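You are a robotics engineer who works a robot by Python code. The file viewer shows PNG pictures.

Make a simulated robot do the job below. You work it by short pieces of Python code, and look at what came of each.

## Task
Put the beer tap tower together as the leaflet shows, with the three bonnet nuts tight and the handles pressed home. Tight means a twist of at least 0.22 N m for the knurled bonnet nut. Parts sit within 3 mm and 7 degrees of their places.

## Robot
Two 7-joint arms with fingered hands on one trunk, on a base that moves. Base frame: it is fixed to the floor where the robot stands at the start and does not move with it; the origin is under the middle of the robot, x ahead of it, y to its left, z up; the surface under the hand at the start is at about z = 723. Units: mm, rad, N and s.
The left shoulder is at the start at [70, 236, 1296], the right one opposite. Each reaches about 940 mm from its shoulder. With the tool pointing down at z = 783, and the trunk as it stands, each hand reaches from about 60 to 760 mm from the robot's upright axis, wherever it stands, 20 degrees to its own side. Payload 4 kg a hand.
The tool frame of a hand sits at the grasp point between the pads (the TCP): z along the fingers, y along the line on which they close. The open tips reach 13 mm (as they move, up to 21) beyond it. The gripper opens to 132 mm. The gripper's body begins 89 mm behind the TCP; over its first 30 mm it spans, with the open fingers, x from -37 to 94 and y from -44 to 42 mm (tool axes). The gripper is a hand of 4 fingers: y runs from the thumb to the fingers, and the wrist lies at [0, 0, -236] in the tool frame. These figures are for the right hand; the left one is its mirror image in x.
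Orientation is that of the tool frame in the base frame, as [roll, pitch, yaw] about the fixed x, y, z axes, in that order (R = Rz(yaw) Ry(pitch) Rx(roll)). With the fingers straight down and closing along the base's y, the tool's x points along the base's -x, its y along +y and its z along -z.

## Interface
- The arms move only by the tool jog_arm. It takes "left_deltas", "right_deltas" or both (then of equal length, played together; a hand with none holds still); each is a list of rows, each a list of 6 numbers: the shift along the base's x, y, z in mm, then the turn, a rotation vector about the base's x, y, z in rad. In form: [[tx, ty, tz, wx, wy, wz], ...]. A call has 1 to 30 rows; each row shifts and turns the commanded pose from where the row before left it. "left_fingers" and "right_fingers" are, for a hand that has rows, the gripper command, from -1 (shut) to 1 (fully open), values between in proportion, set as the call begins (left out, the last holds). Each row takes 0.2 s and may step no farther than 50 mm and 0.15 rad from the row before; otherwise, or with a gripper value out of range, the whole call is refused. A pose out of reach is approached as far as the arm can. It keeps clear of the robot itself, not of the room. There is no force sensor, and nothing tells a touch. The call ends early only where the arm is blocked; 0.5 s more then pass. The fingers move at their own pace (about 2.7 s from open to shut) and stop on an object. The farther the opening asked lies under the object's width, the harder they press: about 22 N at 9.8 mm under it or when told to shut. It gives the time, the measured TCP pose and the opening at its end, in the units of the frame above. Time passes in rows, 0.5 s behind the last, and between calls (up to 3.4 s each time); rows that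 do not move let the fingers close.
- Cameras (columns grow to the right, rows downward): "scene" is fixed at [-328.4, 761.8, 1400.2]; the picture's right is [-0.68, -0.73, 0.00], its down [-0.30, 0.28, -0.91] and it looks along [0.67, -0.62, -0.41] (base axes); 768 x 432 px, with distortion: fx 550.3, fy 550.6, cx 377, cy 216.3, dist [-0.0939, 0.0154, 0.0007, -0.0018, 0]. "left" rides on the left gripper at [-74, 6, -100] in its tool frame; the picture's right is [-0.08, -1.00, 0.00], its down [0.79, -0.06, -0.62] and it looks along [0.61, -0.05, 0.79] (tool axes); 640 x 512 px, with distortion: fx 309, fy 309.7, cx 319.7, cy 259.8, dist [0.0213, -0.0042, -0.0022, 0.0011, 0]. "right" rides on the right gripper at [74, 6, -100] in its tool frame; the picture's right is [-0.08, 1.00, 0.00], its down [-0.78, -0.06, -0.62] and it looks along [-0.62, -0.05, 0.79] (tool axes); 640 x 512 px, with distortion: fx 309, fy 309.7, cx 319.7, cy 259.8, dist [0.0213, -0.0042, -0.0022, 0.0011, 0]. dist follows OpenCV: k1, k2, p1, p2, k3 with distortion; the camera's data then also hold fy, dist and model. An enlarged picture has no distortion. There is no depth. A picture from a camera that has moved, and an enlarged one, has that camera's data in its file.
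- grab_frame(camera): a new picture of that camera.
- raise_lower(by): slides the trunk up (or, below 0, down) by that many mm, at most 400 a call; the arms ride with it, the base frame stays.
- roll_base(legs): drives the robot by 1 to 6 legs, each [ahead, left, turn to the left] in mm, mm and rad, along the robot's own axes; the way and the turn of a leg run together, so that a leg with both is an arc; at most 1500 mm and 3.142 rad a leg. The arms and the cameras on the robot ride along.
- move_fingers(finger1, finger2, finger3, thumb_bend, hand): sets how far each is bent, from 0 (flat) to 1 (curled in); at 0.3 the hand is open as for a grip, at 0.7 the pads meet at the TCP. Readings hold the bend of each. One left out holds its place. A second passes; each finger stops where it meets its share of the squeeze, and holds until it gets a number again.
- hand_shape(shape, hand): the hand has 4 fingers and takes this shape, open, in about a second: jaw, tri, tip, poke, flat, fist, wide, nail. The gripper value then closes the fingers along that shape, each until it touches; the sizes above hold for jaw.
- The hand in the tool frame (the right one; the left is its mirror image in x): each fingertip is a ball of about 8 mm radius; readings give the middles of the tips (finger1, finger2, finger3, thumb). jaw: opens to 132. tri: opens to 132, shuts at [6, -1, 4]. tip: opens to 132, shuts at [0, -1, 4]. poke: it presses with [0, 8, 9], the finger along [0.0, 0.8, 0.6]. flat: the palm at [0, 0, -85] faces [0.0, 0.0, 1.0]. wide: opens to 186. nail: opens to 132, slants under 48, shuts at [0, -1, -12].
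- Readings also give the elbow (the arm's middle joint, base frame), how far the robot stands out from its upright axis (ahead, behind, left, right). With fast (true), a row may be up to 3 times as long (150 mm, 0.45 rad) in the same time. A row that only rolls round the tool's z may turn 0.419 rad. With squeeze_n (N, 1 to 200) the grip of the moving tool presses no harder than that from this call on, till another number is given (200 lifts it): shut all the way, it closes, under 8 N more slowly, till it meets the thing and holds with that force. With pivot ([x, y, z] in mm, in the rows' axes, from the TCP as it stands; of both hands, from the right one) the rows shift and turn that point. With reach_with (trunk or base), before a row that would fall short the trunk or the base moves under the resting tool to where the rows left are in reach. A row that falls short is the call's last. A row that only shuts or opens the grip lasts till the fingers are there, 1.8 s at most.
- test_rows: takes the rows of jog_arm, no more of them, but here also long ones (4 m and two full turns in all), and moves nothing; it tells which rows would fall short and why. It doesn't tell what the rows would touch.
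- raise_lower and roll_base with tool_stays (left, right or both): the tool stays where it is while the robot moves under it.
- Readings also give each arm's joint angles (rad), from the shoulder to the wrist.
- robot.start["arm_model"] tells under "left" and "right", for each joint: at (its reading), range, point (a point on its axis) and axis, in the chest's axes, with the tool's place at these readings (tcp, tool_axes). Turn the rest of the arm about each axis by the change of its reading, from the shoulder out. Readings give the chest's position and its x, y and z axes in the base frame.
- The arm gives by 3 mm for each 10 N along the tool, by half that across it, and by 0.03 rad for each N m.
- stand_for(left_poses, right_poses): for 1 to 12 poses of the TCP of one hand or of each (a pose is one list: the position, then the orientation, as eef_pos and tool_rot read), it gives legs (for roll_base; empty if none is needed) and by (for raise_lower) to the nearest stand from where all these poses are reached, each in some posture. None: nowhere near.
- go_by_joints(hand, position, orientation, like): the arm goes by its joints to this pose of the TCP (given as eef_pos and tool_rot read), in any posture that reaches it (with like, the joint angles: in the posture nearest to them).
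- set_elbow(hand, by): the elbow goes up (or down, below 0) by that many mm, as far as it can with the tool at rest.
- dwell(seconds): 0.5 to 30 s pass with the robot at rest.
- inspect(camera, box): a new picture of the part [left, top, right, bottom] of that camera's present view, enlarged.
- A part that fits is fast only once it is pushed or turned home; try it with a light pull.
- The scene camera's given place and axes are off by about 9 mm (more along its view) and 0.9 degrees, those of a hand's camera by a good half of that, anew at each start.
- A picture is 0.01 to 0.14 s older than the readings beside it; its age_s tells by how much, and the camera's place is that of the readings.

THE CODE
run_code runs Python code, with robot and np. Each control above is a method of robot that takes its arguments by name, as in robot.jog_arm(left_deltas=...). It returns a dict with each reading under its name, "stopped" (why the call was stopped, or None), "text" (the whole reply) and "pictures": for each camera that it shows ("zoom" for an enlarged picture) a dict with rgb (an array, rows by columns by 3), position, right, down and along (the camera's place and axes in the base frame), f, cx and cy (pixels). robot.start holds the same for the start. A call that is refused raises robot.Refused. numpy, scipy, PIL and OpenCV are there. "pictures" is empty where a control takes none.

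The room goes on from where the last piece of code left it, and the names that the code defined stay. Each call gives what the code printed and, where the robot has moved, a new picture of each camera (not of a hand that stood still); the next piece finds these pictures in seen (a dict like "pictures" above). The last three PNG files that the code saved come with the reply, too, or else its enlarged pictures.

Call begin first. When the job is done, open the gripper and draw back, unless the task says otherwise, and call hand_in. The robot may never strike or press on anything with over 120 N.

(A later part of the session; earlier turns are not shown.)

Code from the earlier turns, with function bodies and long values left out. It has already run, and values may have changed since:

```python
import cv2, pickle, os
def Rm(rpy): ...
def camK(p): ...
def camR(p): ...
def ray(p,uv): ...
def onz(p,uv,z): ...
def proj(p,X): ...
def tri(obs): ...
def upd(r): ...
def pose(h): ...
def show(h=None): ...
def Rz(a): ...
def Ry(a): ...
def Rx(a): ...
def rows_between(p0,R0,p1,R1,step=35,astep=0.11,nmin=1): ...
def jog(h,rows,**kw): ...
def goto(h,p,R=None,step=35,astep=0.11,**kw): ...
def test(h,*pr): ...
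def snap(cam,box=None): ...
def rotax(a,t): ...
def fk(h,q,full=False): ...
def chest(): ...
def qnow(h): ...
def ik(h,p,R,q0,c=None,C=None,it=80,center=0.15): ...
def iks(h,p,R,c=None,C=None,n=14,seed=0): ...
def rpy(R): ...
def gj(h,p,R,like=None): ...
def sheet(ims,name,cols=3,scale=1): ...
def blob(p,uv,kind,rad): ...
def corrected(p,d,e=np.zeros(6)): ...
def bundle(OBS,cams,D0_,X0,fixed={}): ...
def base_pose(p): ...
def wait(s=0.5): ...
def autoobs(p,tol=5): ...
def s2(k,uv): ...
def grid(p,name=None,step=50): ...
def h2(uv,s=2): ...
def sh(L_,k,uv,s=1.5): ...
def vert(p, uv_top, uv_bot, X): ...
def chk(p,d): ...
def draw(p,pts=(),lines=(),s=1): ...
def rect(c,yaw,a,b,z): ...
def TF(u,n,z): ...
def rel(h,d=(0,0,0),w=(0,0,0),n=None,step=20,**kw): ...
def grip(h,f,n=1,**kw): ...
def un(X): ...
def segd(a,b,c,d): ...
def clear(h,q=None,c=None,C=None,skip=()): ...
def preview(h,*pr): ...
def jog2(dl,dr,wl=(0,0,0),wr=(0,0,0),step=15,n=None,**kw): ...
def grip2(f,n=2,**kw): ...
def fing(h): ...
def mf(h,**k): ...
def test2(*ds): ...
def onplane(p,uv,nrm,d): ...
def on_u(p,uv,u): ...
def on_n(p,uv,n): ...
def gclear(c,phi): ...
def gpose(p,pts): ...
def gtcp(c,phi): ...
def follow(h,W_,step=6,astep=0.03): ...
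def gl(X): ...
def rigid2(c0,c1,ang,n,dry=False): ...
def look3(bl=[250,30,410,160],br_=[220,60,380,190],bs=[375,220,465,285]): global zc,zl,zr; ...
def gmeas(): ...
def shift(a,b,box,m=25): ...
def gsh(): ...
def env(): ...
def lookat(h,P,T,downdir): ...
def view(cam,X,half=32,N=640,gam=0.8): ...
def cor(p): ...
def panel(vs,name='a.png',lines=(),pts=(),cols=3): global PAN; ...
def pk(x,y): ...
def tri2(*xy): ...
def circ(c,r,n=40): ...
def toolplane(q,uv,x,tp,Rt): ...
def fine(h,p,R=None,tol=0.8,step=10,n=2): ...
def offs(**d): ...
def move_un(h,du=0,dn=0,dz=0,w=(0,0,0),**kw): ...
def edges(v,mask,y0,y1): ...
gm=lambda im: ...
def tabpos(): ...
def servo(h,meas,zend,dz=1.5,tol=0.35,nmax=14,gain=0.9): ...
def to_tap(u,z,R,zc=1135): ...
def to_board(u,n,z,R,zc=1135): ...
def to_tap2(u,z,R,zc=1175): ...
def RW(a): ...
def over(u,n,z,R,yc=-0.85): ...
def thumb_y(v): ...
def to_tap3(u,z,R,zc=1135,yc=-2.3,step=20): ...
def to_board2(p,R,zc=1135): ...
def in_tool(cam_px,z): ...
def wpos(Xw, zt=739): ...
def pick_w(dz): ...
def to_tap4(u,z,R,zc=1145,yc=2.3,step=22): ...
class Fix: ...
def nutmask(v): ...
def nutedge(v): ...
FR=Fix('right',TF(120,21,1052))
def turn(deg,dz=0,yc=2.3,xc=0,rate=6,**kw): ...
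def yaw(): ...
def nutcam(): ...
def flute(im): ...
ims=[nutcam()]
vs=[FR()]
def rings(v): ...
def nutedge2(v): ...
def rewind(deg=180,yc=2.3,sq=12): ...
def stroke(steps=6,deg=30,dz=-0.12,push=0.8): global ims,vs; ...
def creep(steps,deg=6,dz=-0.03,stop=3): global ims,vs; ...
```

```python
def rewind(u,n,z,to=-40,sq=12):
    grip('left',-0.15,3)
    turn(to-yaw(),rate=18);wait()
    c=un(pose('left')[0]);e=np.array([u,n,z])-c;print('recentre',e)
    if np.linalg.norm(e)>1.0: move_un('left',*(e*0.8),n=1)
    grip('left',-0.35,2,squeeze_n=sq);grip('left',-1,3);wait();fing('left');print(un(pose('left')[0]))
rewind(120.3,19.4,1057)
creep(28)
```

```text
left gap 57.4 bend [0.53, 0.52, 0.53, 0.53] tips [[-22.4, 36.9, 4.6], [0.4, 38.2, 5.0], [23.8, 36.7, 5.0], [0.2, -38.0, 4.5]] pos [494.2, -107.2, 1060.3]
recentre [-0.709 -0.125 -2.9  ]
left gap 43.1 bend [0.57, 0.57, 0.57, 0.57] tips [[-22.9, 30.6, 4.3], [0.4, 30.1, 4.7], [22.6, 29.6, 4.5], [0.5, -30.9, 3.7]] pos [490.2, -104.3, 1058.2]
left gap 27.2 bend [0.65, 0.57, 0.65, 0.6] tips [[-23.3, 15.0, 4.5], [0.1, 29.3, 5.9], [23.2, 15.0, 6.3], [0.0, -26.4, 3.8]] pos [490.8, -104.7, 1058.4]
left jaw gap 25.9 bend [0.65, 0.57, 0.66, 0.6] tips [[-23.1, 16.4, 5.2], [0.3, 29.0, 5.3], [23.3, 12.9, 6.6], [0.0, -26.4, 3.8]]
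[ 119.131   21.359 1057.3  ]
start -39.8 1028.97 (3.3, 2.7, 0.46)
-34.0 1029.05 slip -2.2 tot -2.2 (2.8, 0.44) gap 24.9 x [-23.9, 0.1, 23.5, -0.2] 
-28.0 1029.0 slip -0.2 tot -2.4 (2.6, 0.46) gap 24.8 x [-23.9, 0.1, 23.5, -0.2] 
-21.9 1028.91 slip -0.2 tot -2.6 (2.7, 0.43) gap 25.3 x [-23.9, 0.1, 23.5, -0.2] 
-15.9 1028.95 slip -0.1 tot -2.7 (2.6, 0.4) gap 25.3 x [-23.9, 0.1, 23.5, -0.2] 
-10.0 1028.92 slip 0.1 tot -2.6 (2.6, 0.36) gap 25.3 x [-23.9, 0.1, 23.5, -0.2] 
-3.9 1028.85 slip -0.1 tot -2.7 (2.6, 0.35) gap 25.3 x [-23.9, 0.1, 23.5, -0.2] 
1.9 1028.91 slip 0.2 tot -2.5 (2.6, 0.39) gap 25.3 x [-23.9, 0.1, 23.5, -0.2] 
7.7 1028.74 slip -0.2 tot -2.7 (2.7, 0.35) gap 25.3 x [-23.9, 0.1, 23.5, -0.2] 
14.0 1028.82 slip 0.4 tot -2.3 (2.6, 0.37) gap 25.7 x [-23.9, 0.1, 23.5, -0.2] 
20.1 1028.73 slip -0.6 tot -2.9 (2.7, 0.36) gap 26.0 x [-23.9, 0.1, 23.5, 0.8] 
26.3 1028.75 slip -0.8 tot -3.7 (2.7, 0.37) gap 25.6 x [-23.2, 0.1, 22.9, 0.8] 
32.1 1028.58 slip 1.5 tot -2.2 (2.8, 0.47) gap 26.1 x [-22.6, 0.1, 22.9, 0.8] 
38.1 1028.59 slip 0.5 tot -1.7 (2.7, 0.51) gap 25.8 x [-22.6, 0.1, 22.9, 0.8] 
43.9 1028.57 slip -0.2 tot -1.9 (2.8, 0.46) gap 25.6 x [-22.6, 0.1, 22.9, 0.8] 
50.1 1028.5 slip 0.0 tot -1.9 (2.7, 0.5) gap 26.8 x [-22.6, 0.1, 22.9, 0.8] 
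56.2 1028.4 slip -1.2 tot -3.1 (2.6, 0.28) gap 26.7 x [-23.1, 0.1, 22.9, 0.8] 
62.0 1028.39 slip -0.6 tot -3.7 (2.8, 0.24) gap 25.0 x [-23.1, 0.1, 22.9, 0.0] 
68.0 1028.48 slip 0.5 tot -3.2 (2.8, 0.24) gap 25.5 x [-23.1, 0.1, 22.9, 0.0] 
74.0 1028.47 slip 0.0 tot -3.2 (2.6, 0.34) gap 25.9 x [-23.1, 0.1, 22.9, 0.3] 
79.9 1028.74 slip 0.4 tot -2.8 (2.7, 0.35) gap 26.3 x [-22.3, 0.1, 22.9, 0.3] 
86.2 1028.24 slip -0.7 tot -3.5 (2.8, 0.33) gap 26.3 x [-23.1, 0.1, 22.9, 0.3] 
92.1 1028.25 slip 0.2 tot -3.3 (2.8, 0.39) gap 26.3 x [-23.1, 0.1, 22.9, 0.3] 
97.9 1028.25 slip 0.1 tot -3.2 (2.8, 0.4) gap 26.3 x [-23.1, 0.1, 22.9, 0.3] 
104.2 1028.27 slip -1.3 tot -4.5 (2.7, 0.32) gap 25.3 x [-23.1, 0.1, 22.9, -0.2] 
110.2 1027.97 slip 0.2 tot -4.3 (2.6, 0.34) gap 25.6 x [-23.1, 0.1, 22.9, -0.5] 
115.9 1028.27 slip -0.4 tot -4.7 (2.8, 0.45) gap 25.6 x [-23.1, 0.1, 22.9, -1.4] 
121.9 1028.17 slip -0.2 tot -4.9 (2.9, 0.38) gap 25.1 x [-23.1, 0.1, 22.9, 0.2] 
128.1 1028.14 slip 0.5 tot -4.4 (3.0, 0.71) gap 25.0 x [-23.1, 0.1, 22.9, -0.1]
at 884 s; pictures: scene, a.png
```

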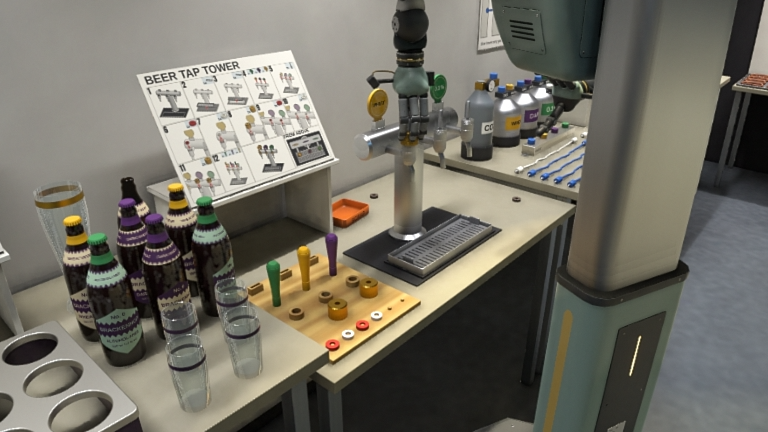

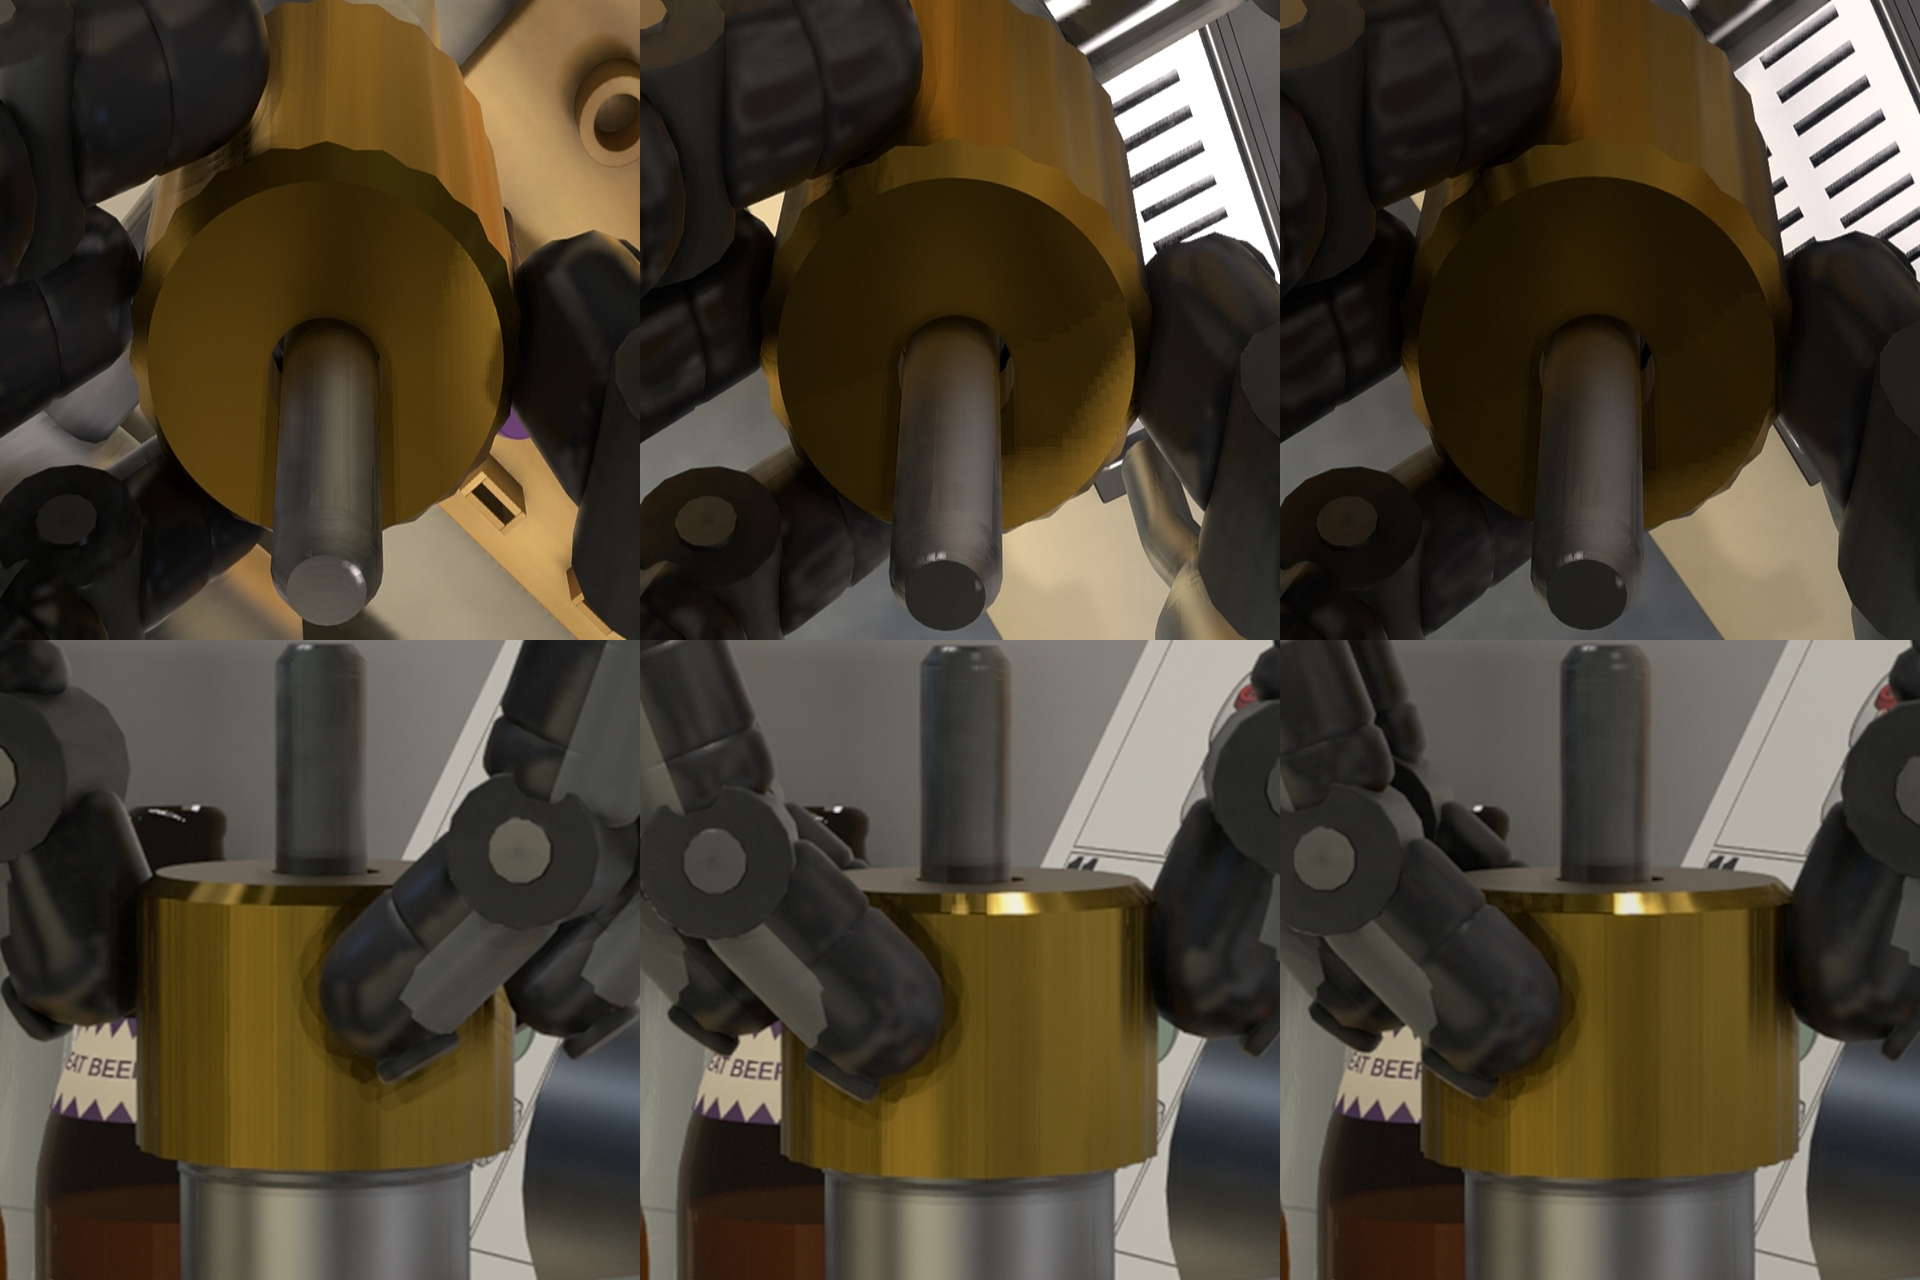

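```python
rewind(120.3,19.4,1056.5)
creep(28)
```

```text
left gap 57.1 bend [0.53, 0.52, 0.53, 0.53] tips [[-22.6, 35.7, 5.3], [0.4, 36.8, 5.4], [22.4, 35.8, 4.8], [0.1, -37.8, 4.3]] pos [493.6, -107.6, 1057.7]
recentre [ 0.84  -0.583  0.3  ]
left gap 41.9 bend [0.57, 0.57, 0.57, 0.57] tips [[-22.2, 29.2, 4.3], [-0.4, 29.9, 4.9], [23.5, 28.7, 4.5], [0.1, -30.0, 3.8]] pos [490.5, -104.3, 1057.5]
left gap 31.0 bend [0.65, 0.57, 0.65, 0.59] tips [[-22.7, 16.6, 5.5], [0.1, 28.6, 6.3], [22.9, 16.8, 5.7], [0.1, -28.7, 4.3]] pos [491.0, -104.7, 1057.6]
left jaw gap 30.6 bend [0.66, 0.58, 0.65, 0.59] tips [[-22.3, 14.5, 4.9], [0.3, 28.3, 4.5], [22.4, 15.6, 4.9], [-0.3, -27.2, 2.7]]
[ 120.866   18.909 1057.1  ]
start -39.9 1028.29 (4.0, 2.7, 0.43)
-33.9 1028.26 slip -3.4 tot -3.4 (2.6, 0.44) gap 29.3 x [-22.3, 0.3, 22.4, -0.6] 
-28.1 1028.26 slip -1.8 tot -5.2 (2.8, 0.29) gap 28.6 x [-22.3, 0.3, 22.4, -0.6] 
-22.2 1028.3 slip 0.2 tot -5.0 (2.7, 0.41) gap 28.6 x [-23.8, 0.3, 22.4, -0.6] 
-16.1 1028.26 slip -0.2 tot -5.2 (2.7, 0.45) gap 28.6 x [-23.8, 0.3, 22.4, -0.6] 
-10.2 1028.13 slip 0.3 tot -4.9 (2.8, 0.41) gap 28.5 x [-23.4, 0.3, 23.4, -0.6] 
-4.0 1028.17 slip -0.3 tot -5.2 (2.8, 0.44) gap 27.5 x [-23.4, 0.3, 23.4, -0.6] 
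1.9 1028.09 slip -1.4 tot -6.6 (2.7, 0.42) gap 27.0 x [-23.4, 0.3, 23.4, -0.6] 
7.9 1028.18 slip 0.1 tot -6.5 (2.8, 0.42) gap 27.9 x [-23.4, 0.3, 23.4, -0.6] 
13.8 1028.25 slip 0.7 tot -5.8 (2.8, 0.42) gap 28.0 x [-23.4, 0.3, 23.4, -0.6] 
20.1 1027.99 slip -0.7 tot -6.5 (2.8, 0.43) gap 27.4 x [-23.4, 0.3, 23.4, -0.6] 
26.1 1027.97 slip -0.2 tot -6.7 (2.7, 0.43) gap 27.4 x [-23.4, 0.3, 23.4, -0.6] 
31.7 1028.0 slip -0.2 tot -6.9 (2.7, 0.39) gap 27.4 x [-23.3, 0.3, 23.4, -0.6] 
37.8 1027.92 slip 0.0 tot -6.9 (2.7, 0.41) gap 27.4 x [-23.3, 0.3, 23.4, -0.2] 
43.8 1027.87 slip 0.1 tot -6.8 (2.8, 0.31) gap 27.2 x [-23.3, 0.3, 23.3, -0.2] 
50.1 1027.85 slip -1.2 tot -8.0 (2.8, 0.33) gap 27.7 x [-23.8, 0.3, 23.3, 0.3] 
55.9 1027.9 slip 1.0 tot -7.0 (2.8, 0.4) gap 27.1 x [-23.8, 0.3, 23.3, -0.1] 
61.9 1027.87 slip 0.1 tot -6.9 (2.8, 0.47) gap 27.1 x [-23.8, 0.3, 23.3, -0.1] 
67.9 1027.72 slip -0.3 tot -7.2 (2.8, 0.42) gap 27.2 x [-23.8, 0.6, 23.3, 0.1] 
73.9 1027.62 slip -0.4 tot -7.6 (2.7, 0.43) gap 27.6 x [-23.7, 0.6, 23.0, 0.1] 
80.0 1027.63 slip -1.0 tot -8.6 (2.7, 0.45) gap 26.8 x [-23.7, 0.4, 22.7, 0.1] 
85.9 1027.76 slip 0.1 tot -8.5 (2.7, 0.45) gap 27.3 x [-23.7, 0.5, 22.6, 0.1] 
91.9 1027.76 slip -0.2 tot -8.7 (2.7, 0.49) gap 27.3 x [-23.7, 0.5, 22.6, 0.1] 
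97.9 1027.67 slip -0.3 tot -9.0 (2.6, 0.49) gap 27.4 x [-23.7, 0.1, 23.6, 0.1] 
103.8 1027.47 slip -0.3 tot -9.3 (2.6, 0.5) gap 27.4 x [-23.7, 0.1, 22.7, 0.1] 
109.6 1027.5 slip -0.6 tot -9.9 (2.6, 0.51) gap 27.4 x [-23.7, 0.1, 23.2, 0.1] 
115.8 1027.53 slip -0.8 tot -10.7 (2.6, 0.38) gap 27.3 x [-23.7, 0.1, 23.2, 0.1] 
121.7 1027.52 slip -0.4 tot -11.1 (2.8, 0.56) gap 27.3 x [-23.7, 0.1, 23.2, 0.1] 
127.8 1027.72 slip 0.2 tot -10.9 (2.8, 0.66) gap 26.7 x [-23.7, 0.1, 23.0, 0.1]
at 914 s; pictures: scene, a.png
```

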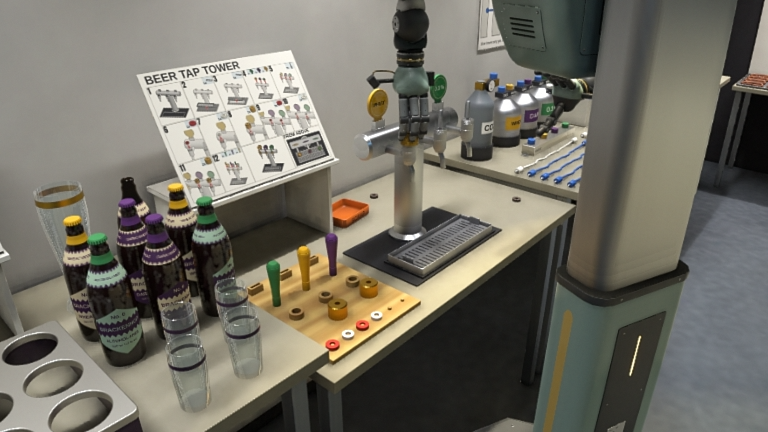

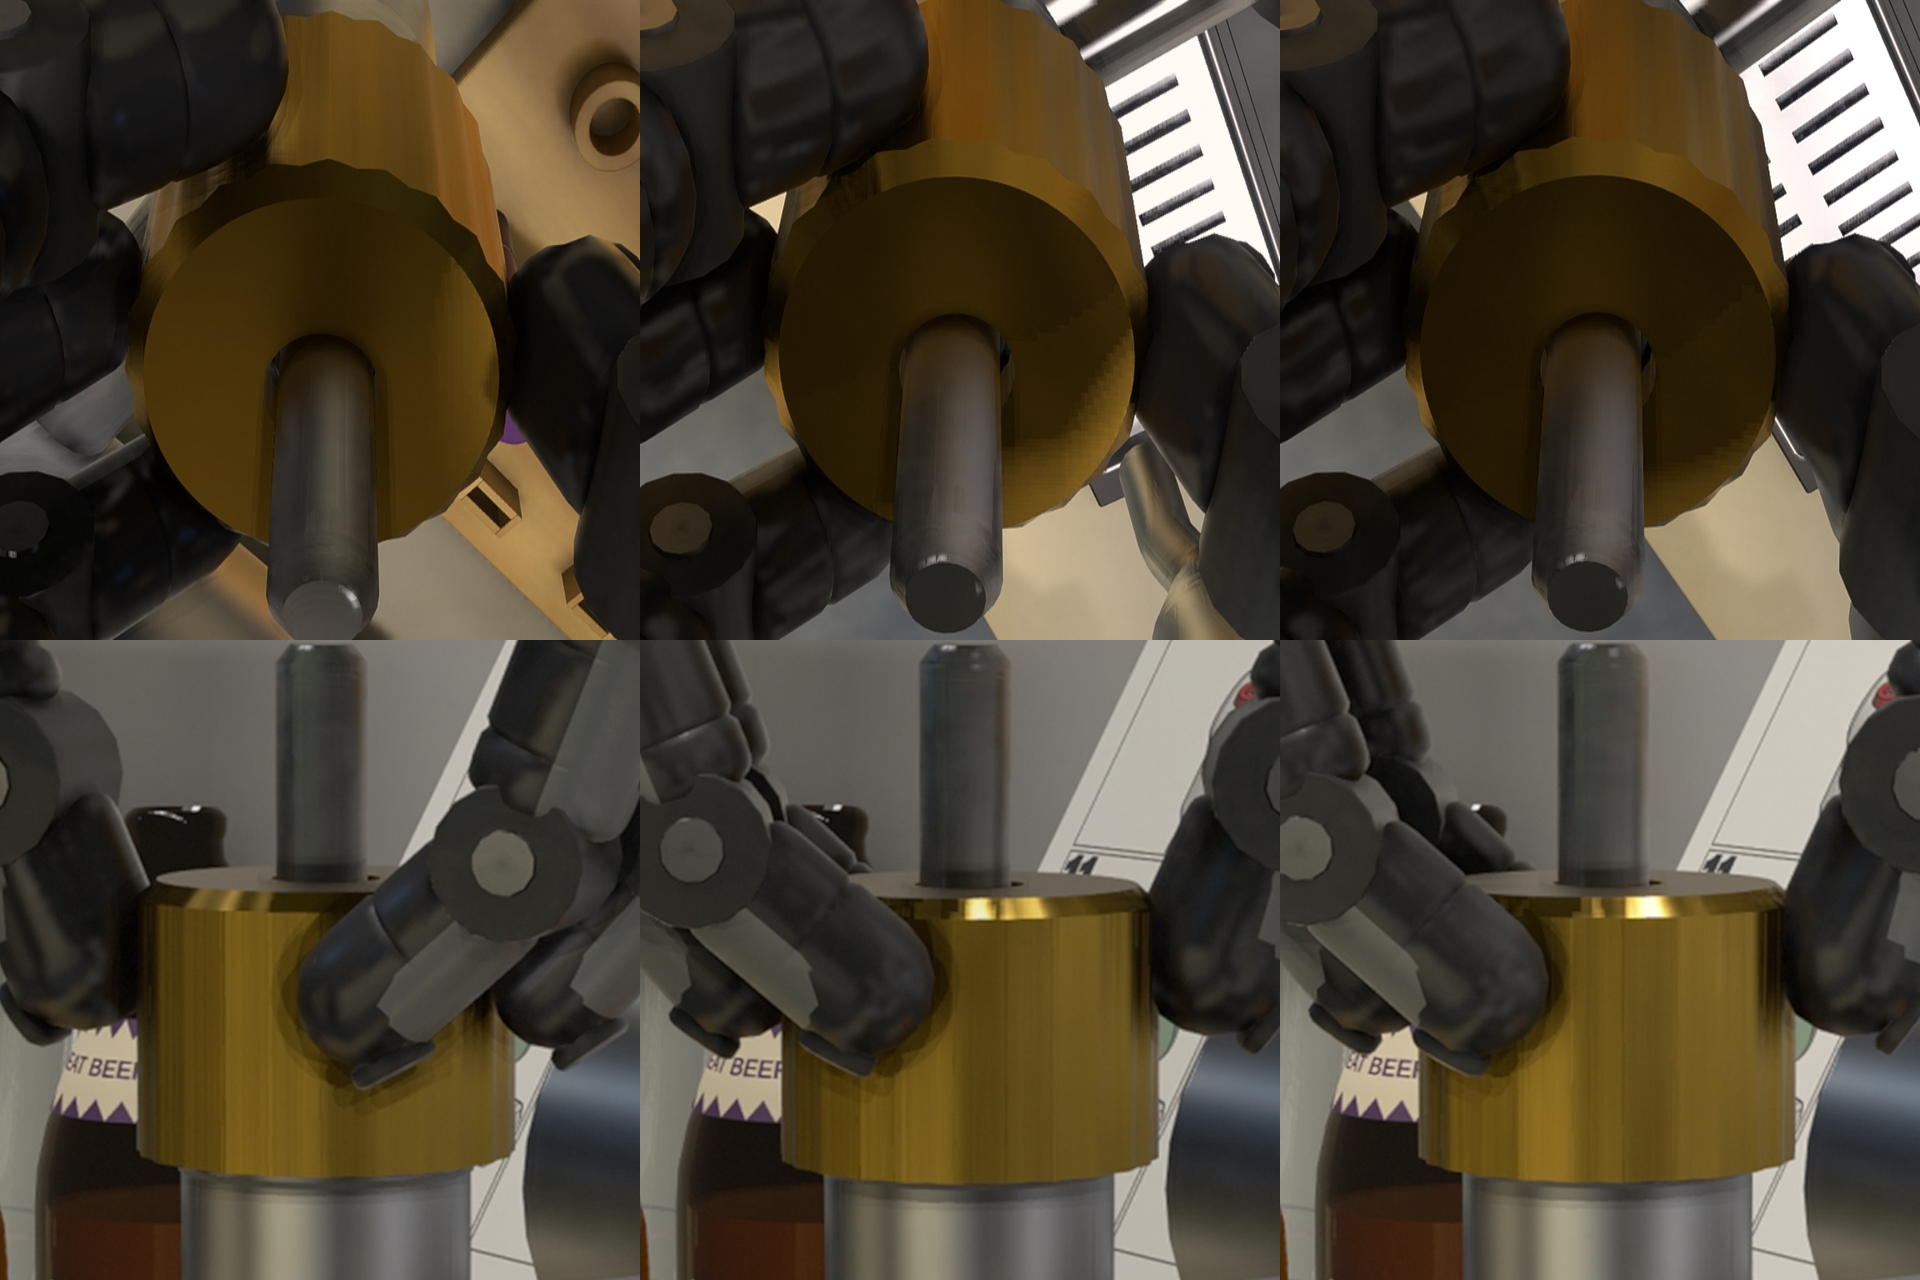

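```python
rewind(120.3,19.4,1056)
creep(28)
```

```text
left gap 57.4 bend [0.53, 0.52, 0.53, 0.53] tips [[-23.3, 36.9, 5.1], [-0.3, 37.4, 5.1], [23.6, 36.1, 5.3], [0.6, -38.0, 3.0]] pos [494.8, -107.7, 1058.5]
recentre [ 0.214 -0.34  -1.   ]
left gap 43.5 bend [0.57, 0.57, 0.57, 0.57] tips [[-23.9, 29.0, 4.5], [-0.2, 29.8, 4.7], [23.5, 28.9, 4.2], [0.5, -30.1, 3.3]] pos [491.0, -105.3, 1056.5]
left gap 32.8 bend [0.66, 0.57, 0.63, 0.59] tips [[-22.6, 15.1, 4.6], [-0.2, 29.8, 4.7], [22.4, 20.3, 5.1], [0.0, -28.5, 3.4]] pos [490.3, -104.4, 1056.3]
left jaw gap 30.7 bend [0.66, 0.57, 0.63, 0.59] tips [[-22.3, 13.8, 5.6], [0.4, 29.2, 5.2], [23.3, 18.7, 3.8], [-0.3, -25.1, 2.9]]
[ 120.913   18.411 1056.1  ]
start -39.7 1027.59 (-6.2, 2.5, 0.56)
-34.0 1027.43 slip -2.6 tot -2.6 (2.6, 0.46) gap 29.6 x [-22.9, 0.4, 23.9, 0.0] 
-27.9 1027.46 slip -0.6 tot -3.2 (2.6, 0.46) gap 28.7 x [-22.9, 0.4, 23.9, 0.0] 
-21.8 1027.11 slip -0.9 tot -4.1 (2.7, 0.54) gap 29.0 x [-22.9, 0.4, 23.9, 0.0] 
-16.0 1027.35 slip -0.4 tot -4.5 (2.7, 0.51) gap 29.0 x [-22.9, -0.5, 23.9, 0.0] 
-10.0 1027.38 slip -0.6 tot -5.1 (2.7, 0.59) gap 29.0 x [-22.9, -0.5, 23.6, 0.0] 
-4.3 1027.35 slip -1.3 tot -6.4 (2.6, 0.63) gap 29.0 x [-23.3, 0.5, 23.6, 0.0] 
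1.7 1027.39 slip -2.1 tot -8.5 (2.6, 0.61) gap 29.0 x [-23.3, 0.5, 23.6, 0.0] 
7.9 1027.75 slip -6.1 tot -14.6 (2.7, 0.43) gap 29.0 x [-22.8, 0.5, 23.6, 0.0] 
13.8 1027.44 slip -6.0 tot -20.6 (2.7, 0.52) gap 28.7 x [-23.0, 0.5, 23.5, 0.0] 
19.7 1027.52 slip -6.9 tot -27.5 (2.7, 0.59) gap 28.4 x [-23.0, -1.1, 22.1, 0.0] 
SLIPS
at 930 s; pictures: scene, left, a.png
```

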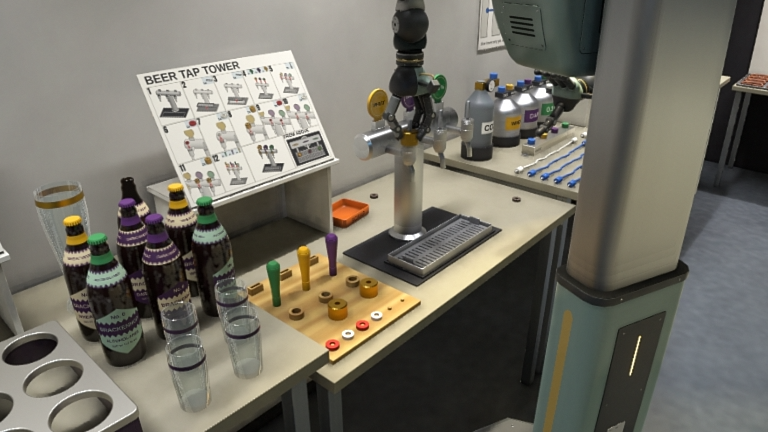

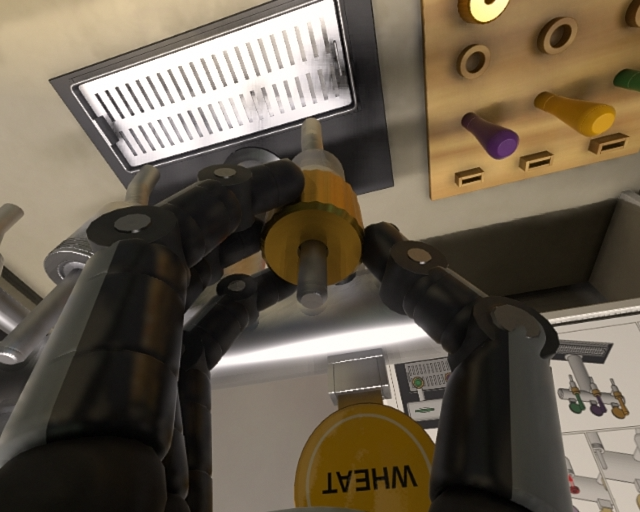

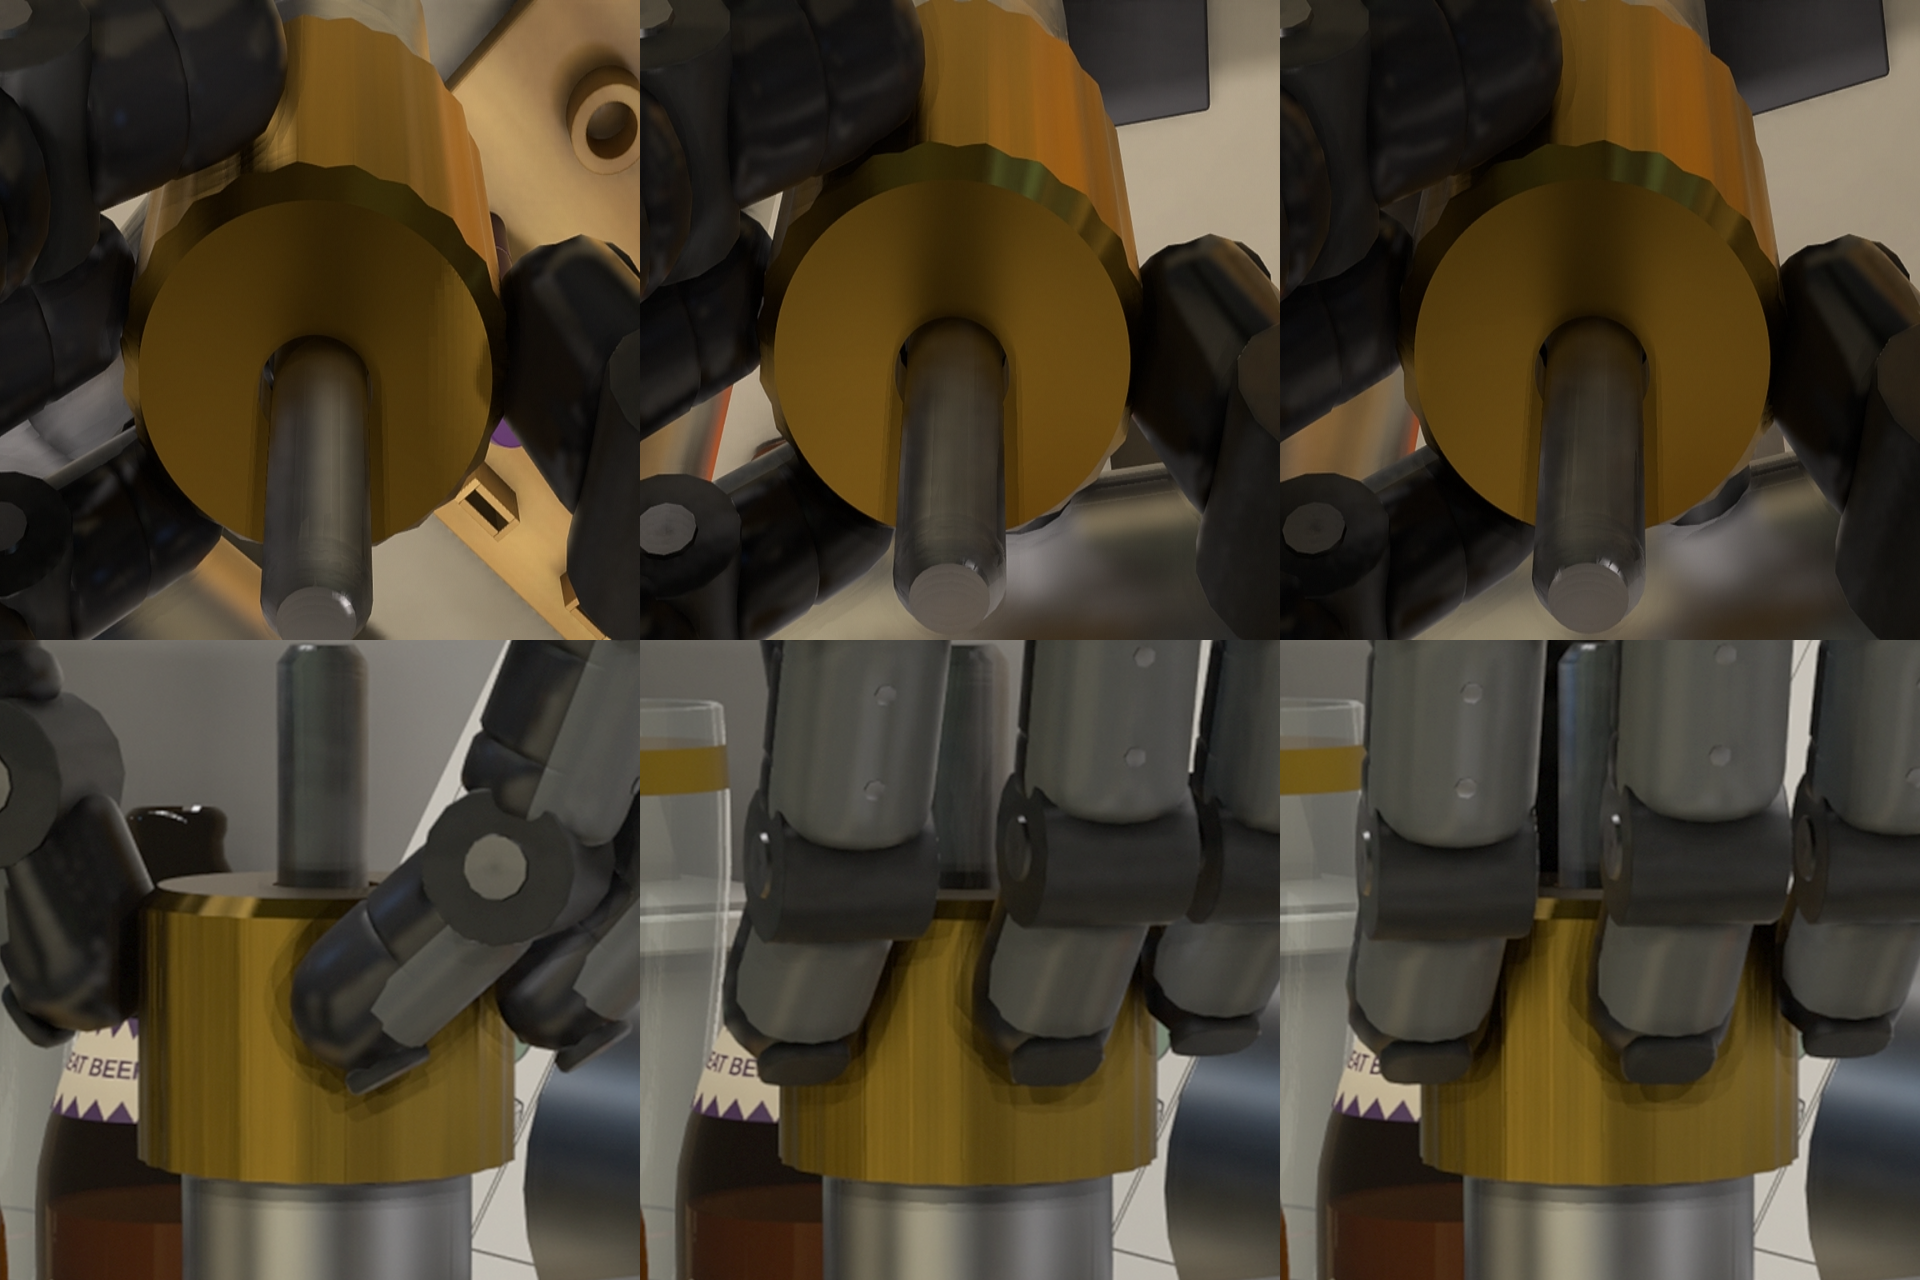

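```python
def camrot(a,b):
    # rotation of the left hand about the vertical between two pictures, from table-level features
    pa=cor(a);ga=cv2.cvtColor(a['rgb'],cv2.COLOR_RGB2GRAY);gb=cv2.cvtColor(b['rgb'],cv2.COLOR_RGB2GRAY)
    m=np.zeros_like(ga);m[5:235,5:635]=255;m[110:,:420]=0;m[90:,280:360]=0
    c=cv2.goodFeaturesToTrack(ga,300,0.02,6,mask=m)
    d,st,er=cv2.calcOpticalFlowPyrLK(ga,gb,c,None,winSize=(15,15),maxLevel=2,criteria=(3,50,0.001))
    c,d=c[st[:,0]==1,0],d[st[:,0]==1,0]
    P=np.array([onz(pa,x,738) for x in c]);Q=np.array([onz(pa,x,738) for x in d])
    ok=np.linalg.norm(P[:,:2]-pa['position'][:2],axis=1)<520;P,Q=P[ok],Q[ok]
    C=pa['position'];r=P-C;w=np.ones(len(P))
    # small motion of the camera: turn w (3), shift t (3); Q-P on the plane
    rows=[];rhs=[]
    for ri,p,q in zip(r,P,Q):
        Pr=np.eye(3)-np.outer(ri,[0,0,1.])/ri[2];sk=np.array([[0,-ri[2],ri[1]],[ri[2],0,-ri[0]],[-ri[1],ri[0],0]])
        J=Pr@np.c_[sk,-np.eye(3)];rows+=[J[0],J[1]];rhs+=list((q-p)[:2])
    A=np.array(rows);y=np.array(rhs);w=np.ones(len(y))
    for it in range(6):
        x=np.linalg.lstsq(np.r_[A*w[:,None],np.c_[np.zeros((3,3)),np.eye(3)*0.1]],np.r_[y*w,0,0,0],rcond=None)[0];e=y-A@x;w=1/np.sqrt(1+(e/0.15)**2)
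    return np.round(np.degrees(x[:3]),3),np.round(x[3:],2),len(P),round(float(np.median(np.abs(e))),3)
turn(6,rate=3);a=snap('left');qa=qnow('left');ya=yaw()
wait(1.0);a2=snap('left')
grip('left',-0.15,3);b=snap('left');qb=qnow('left')
print(ya,yaw(),qb-qa);print('rest',camrot(a,a2));print('release',camrot(a,b))
```

```text
left gap 57.6 bend [0.53, 0.52, 0.53, 0.52] tips [[-22.5, 35.9, 4.4], [-0.3, 38.1, 4.5], [22.9, 35.9, 5.4], [0.0, -38.0, 3.2]] pos [493.5, -105.1, 1057.4]
25.8 26.2 [ 0.002 -0.003  0.     0.     0.     0.001 -0.005]
rest (array([-0.01 ,  0.259,  0.009]), array([2.36, 0.24, 0.53]), 95, 0.348)
release (array([-0.018,  0.276, -0.542]), array([ 1.28, -0.26,  0.93]), 95, 0.214)
at 934 s; pictures: scene, left
```

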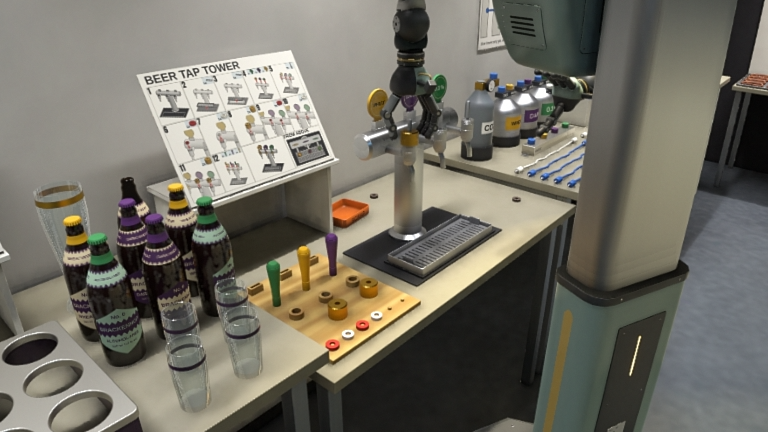

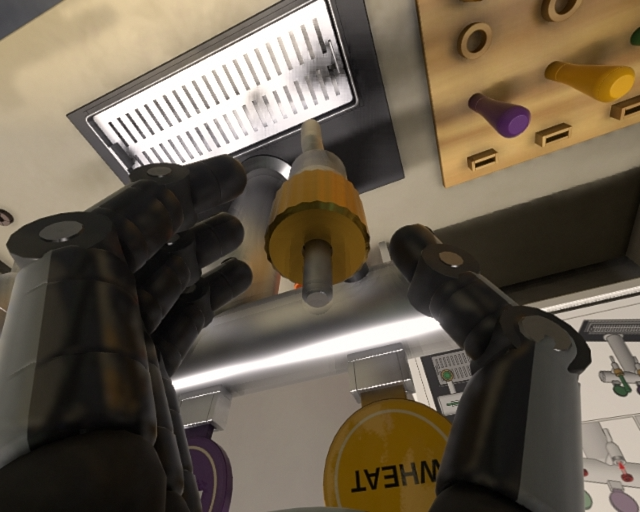

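```python
rewind(120.3,19.4,1056,sq=12)
grip('left',-1,3,squeeze_n=20);wait()
creep(20,deg=5,dz=0)
```

```text
left gap 57.2 bend [0.53, 0.53, 0.53, 0.52] tips [[-22.5, 35.9, 4.4], [-0.3, 37.7, 5.1], [22.9, 35.9, 5.4], [0.0, -38.0, 3.2]] pos [493.6, -105.0, 1057.4]
recentre [ 0.451 -0.72  -2.2  ]
left gap 42.7 bend [0.58, 0.57, 0.57, 0.57] tips [[-22.6, 27.4, 4.4], [-0.3, 30.3, 5.1], [22.7, 29.0, 4.9], [0.0, -30.7, 2.9]] pos [490.0, -106.4, 1055.3]
left gap 30.5 bend [0.68, 0.57, 0.63, 0.58] tips [[-22.6, 10.5, 5.8], [0.1, 28.8, 6.4], [23.5, 19.1, 5.4], [0.4, -28.7, 3.7]] pos [489.7, -105.8, 1055.7]
left jaw gap 28.7 bend [0.69, 0.58, 0.65, 0.59] tips [[-23.0, 10.1, 6.4], [0.5, 26.8, 5.6], [23.3, 17.5, 4.2], [1.0, -26.1, 3.2]]
[ 119.674   17.693 1055.3  ]
left gap 26.7 bend [0.69, 0.59, 0.65, 0.6] tips [[-23.3, 8.6, 6.4], [0.5, 26.8, 5.6], [22.5, 15.7, 4.2], [1.0, -26.1, 3.2]] pos [489.5, -105.8, 1055.4]
start -39.9 1027.38 (-1.9, 12.5, 5.71)
-35.5 1027.23 slip 4.4 tot 4.4 (3.4, 2.01) gap 26.5 x [-23.3, 0.5, 22.5, 1.0] 
-30.5 1027.37 slip 0.4 tot 4.8 (4.1, 1.35) gap 26.5 x [-23.3, 0.5, 22.5, 1.0] 
-25.6 1027.44 slip -1.5 tot 3.3 (2.4, 2.97) gap 26.3 x [-23.3, 0.5, 22.5, 0.2] 
-20.8 1027.42 slip -0.5 tot 2.8 (2.7, 3.63) gap 26.2 x [-23.3, 0.5, 22.5, 0.2] 
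-15.9 1027.32 slip 0.9 tot 3.7 (3.0, 2.36) gap 25.9 x [-22.8, 0.5, 22.5, 0.2] 
-10.8 1027.4 slip -5.1 tot -1.4 (6.1, 6.1) gap 25.5 x [-23.0, 0.5, 22.5, 0.2] 
-5.9 1027.38 slip 5.6 tot 4.2 (2.9, 3.13) gap 25.6 x [-23.0, 0.5, 22.5, 0.2] 
-1.2 1027.37 slip 6.7 tot 10.9 (9.0, 5.68) gap 25.6 x [-23.0, 0.5, 22.5, 0.2] 
SLIPS
at 947 s; pictures: scene, left, a.png
```

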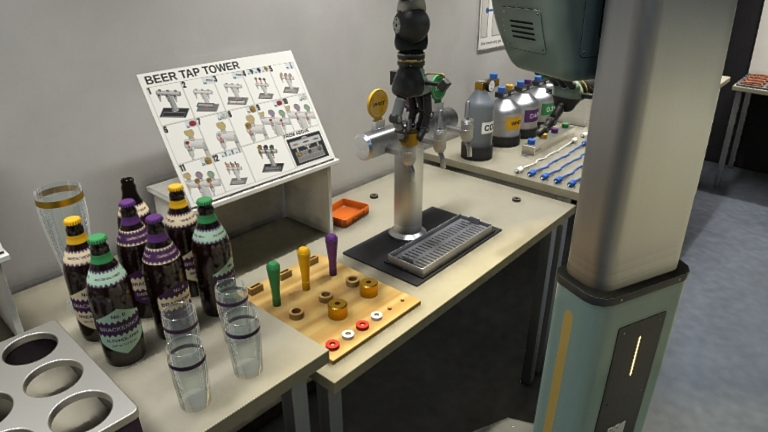

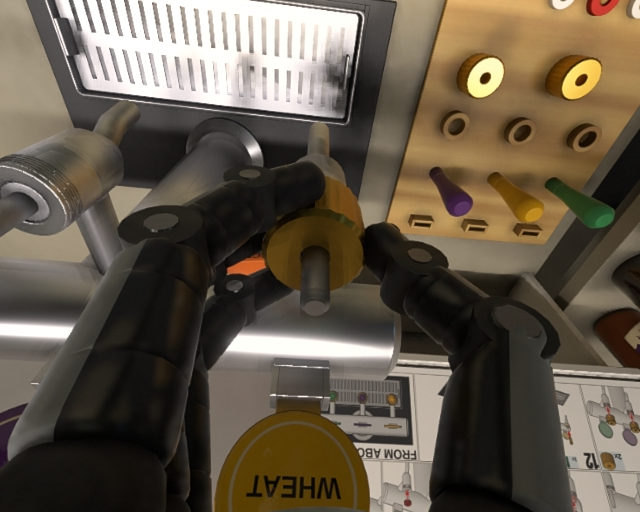

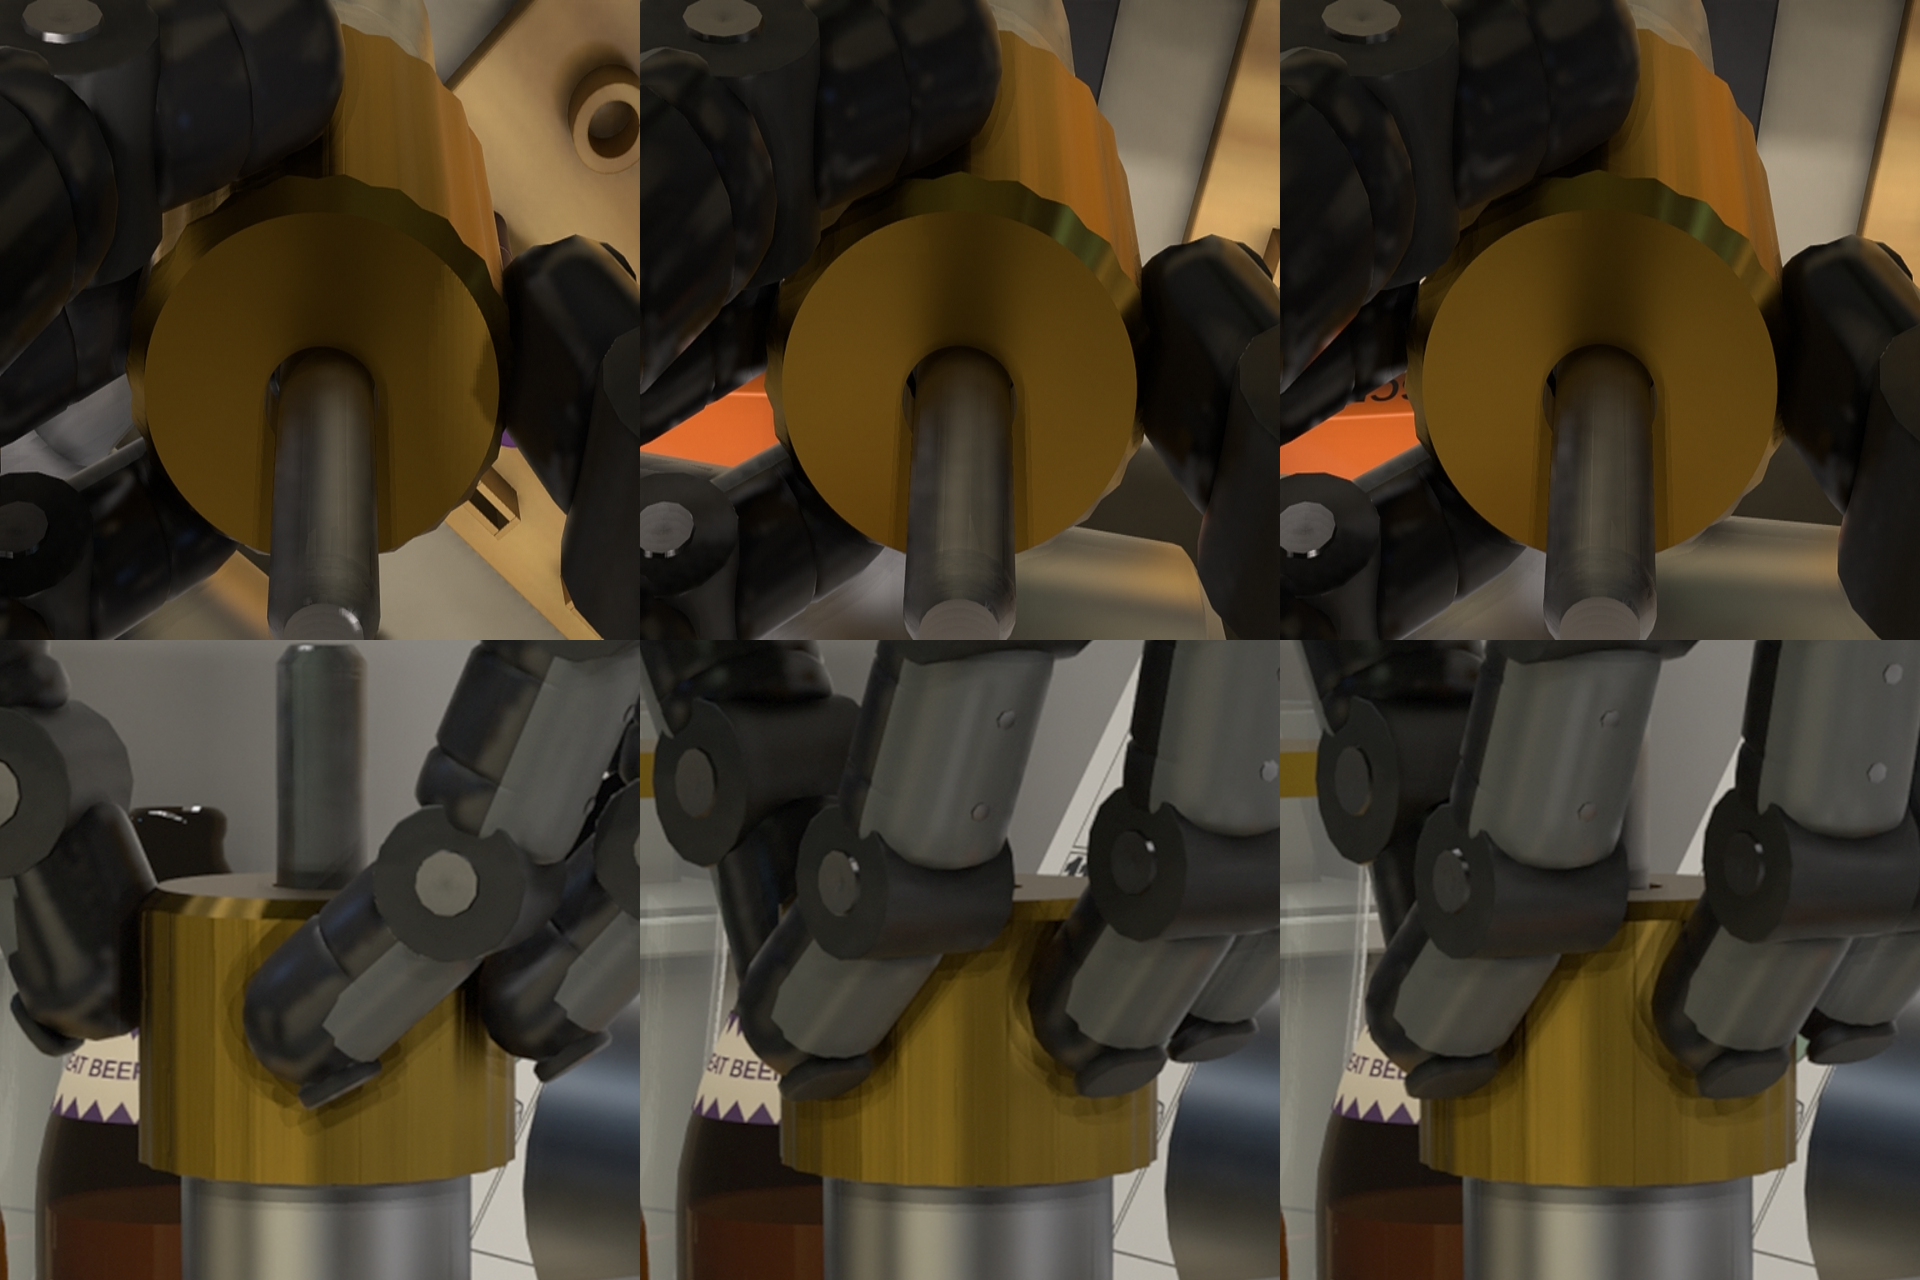

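```python
def flute(im):
    a=cv2.resize(im,(640,640)).astype(np.float32);g=cv2.GaussianBlur(np.log(a+12),(0,0),1.2)
    gy=np.sqrt((np.gradient(g,axis=0)**2).sum(2));gy=np.minimum(gy,0.05)
    best=None
    # centre column from the top face's sides is near 315; search rim height, centre and phase
    th=np.arange(-17,38,0.5)
    for cx in (307,313,319,325):
      for y0 in np.arange(132,186,1.0):
        for ph in np.arange(0,18,1.0):
            tri_=np.abs(((th-ph)/18.)%1-0.5)*2   # 1 at ridge
            rr=195-7.0*(1-tri_)
            x=cx+rr*np.sin(np.radians(th));y=y0+205-rr*1.05*np.cos(np.radians(th))
            sc=gy[np.round(y).astype(int),np.round(x).astype(int)].mean()
            if best is None or sc>best[0]: best=(sc,cx,y0,ph)
    sc,cx,y0,ph=best
    return round(float(ph+np.degrees((cx-315)/195.)),1),(int(cx),int(y0)),round(float(sc*100),2)
import time;t0=time.time()
print([flute(i) for i in ims],time.time()-t0)
sheet([cv2.resize(i,(640,640))[110:270,230:470].repeat(2,0).repeat(2,1) for i in ims],'a.png',3)
```

```text
[(7.9, (325, 172), 4.97), (5.9, (325, 174), 4.95), (5.9, (325, 174), 4.97), (4.9, (325, 172), 4.92), (4.2, (319, 171), 4.98), (2.2, (319, 171), 4.99), (1.2, (319, 171), 4.96), (18.2, (319, 170), 4.94), (1.2, (319, 169), 4.92)] 3.7590203285217285
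at 947 s; pictures: a.png
```

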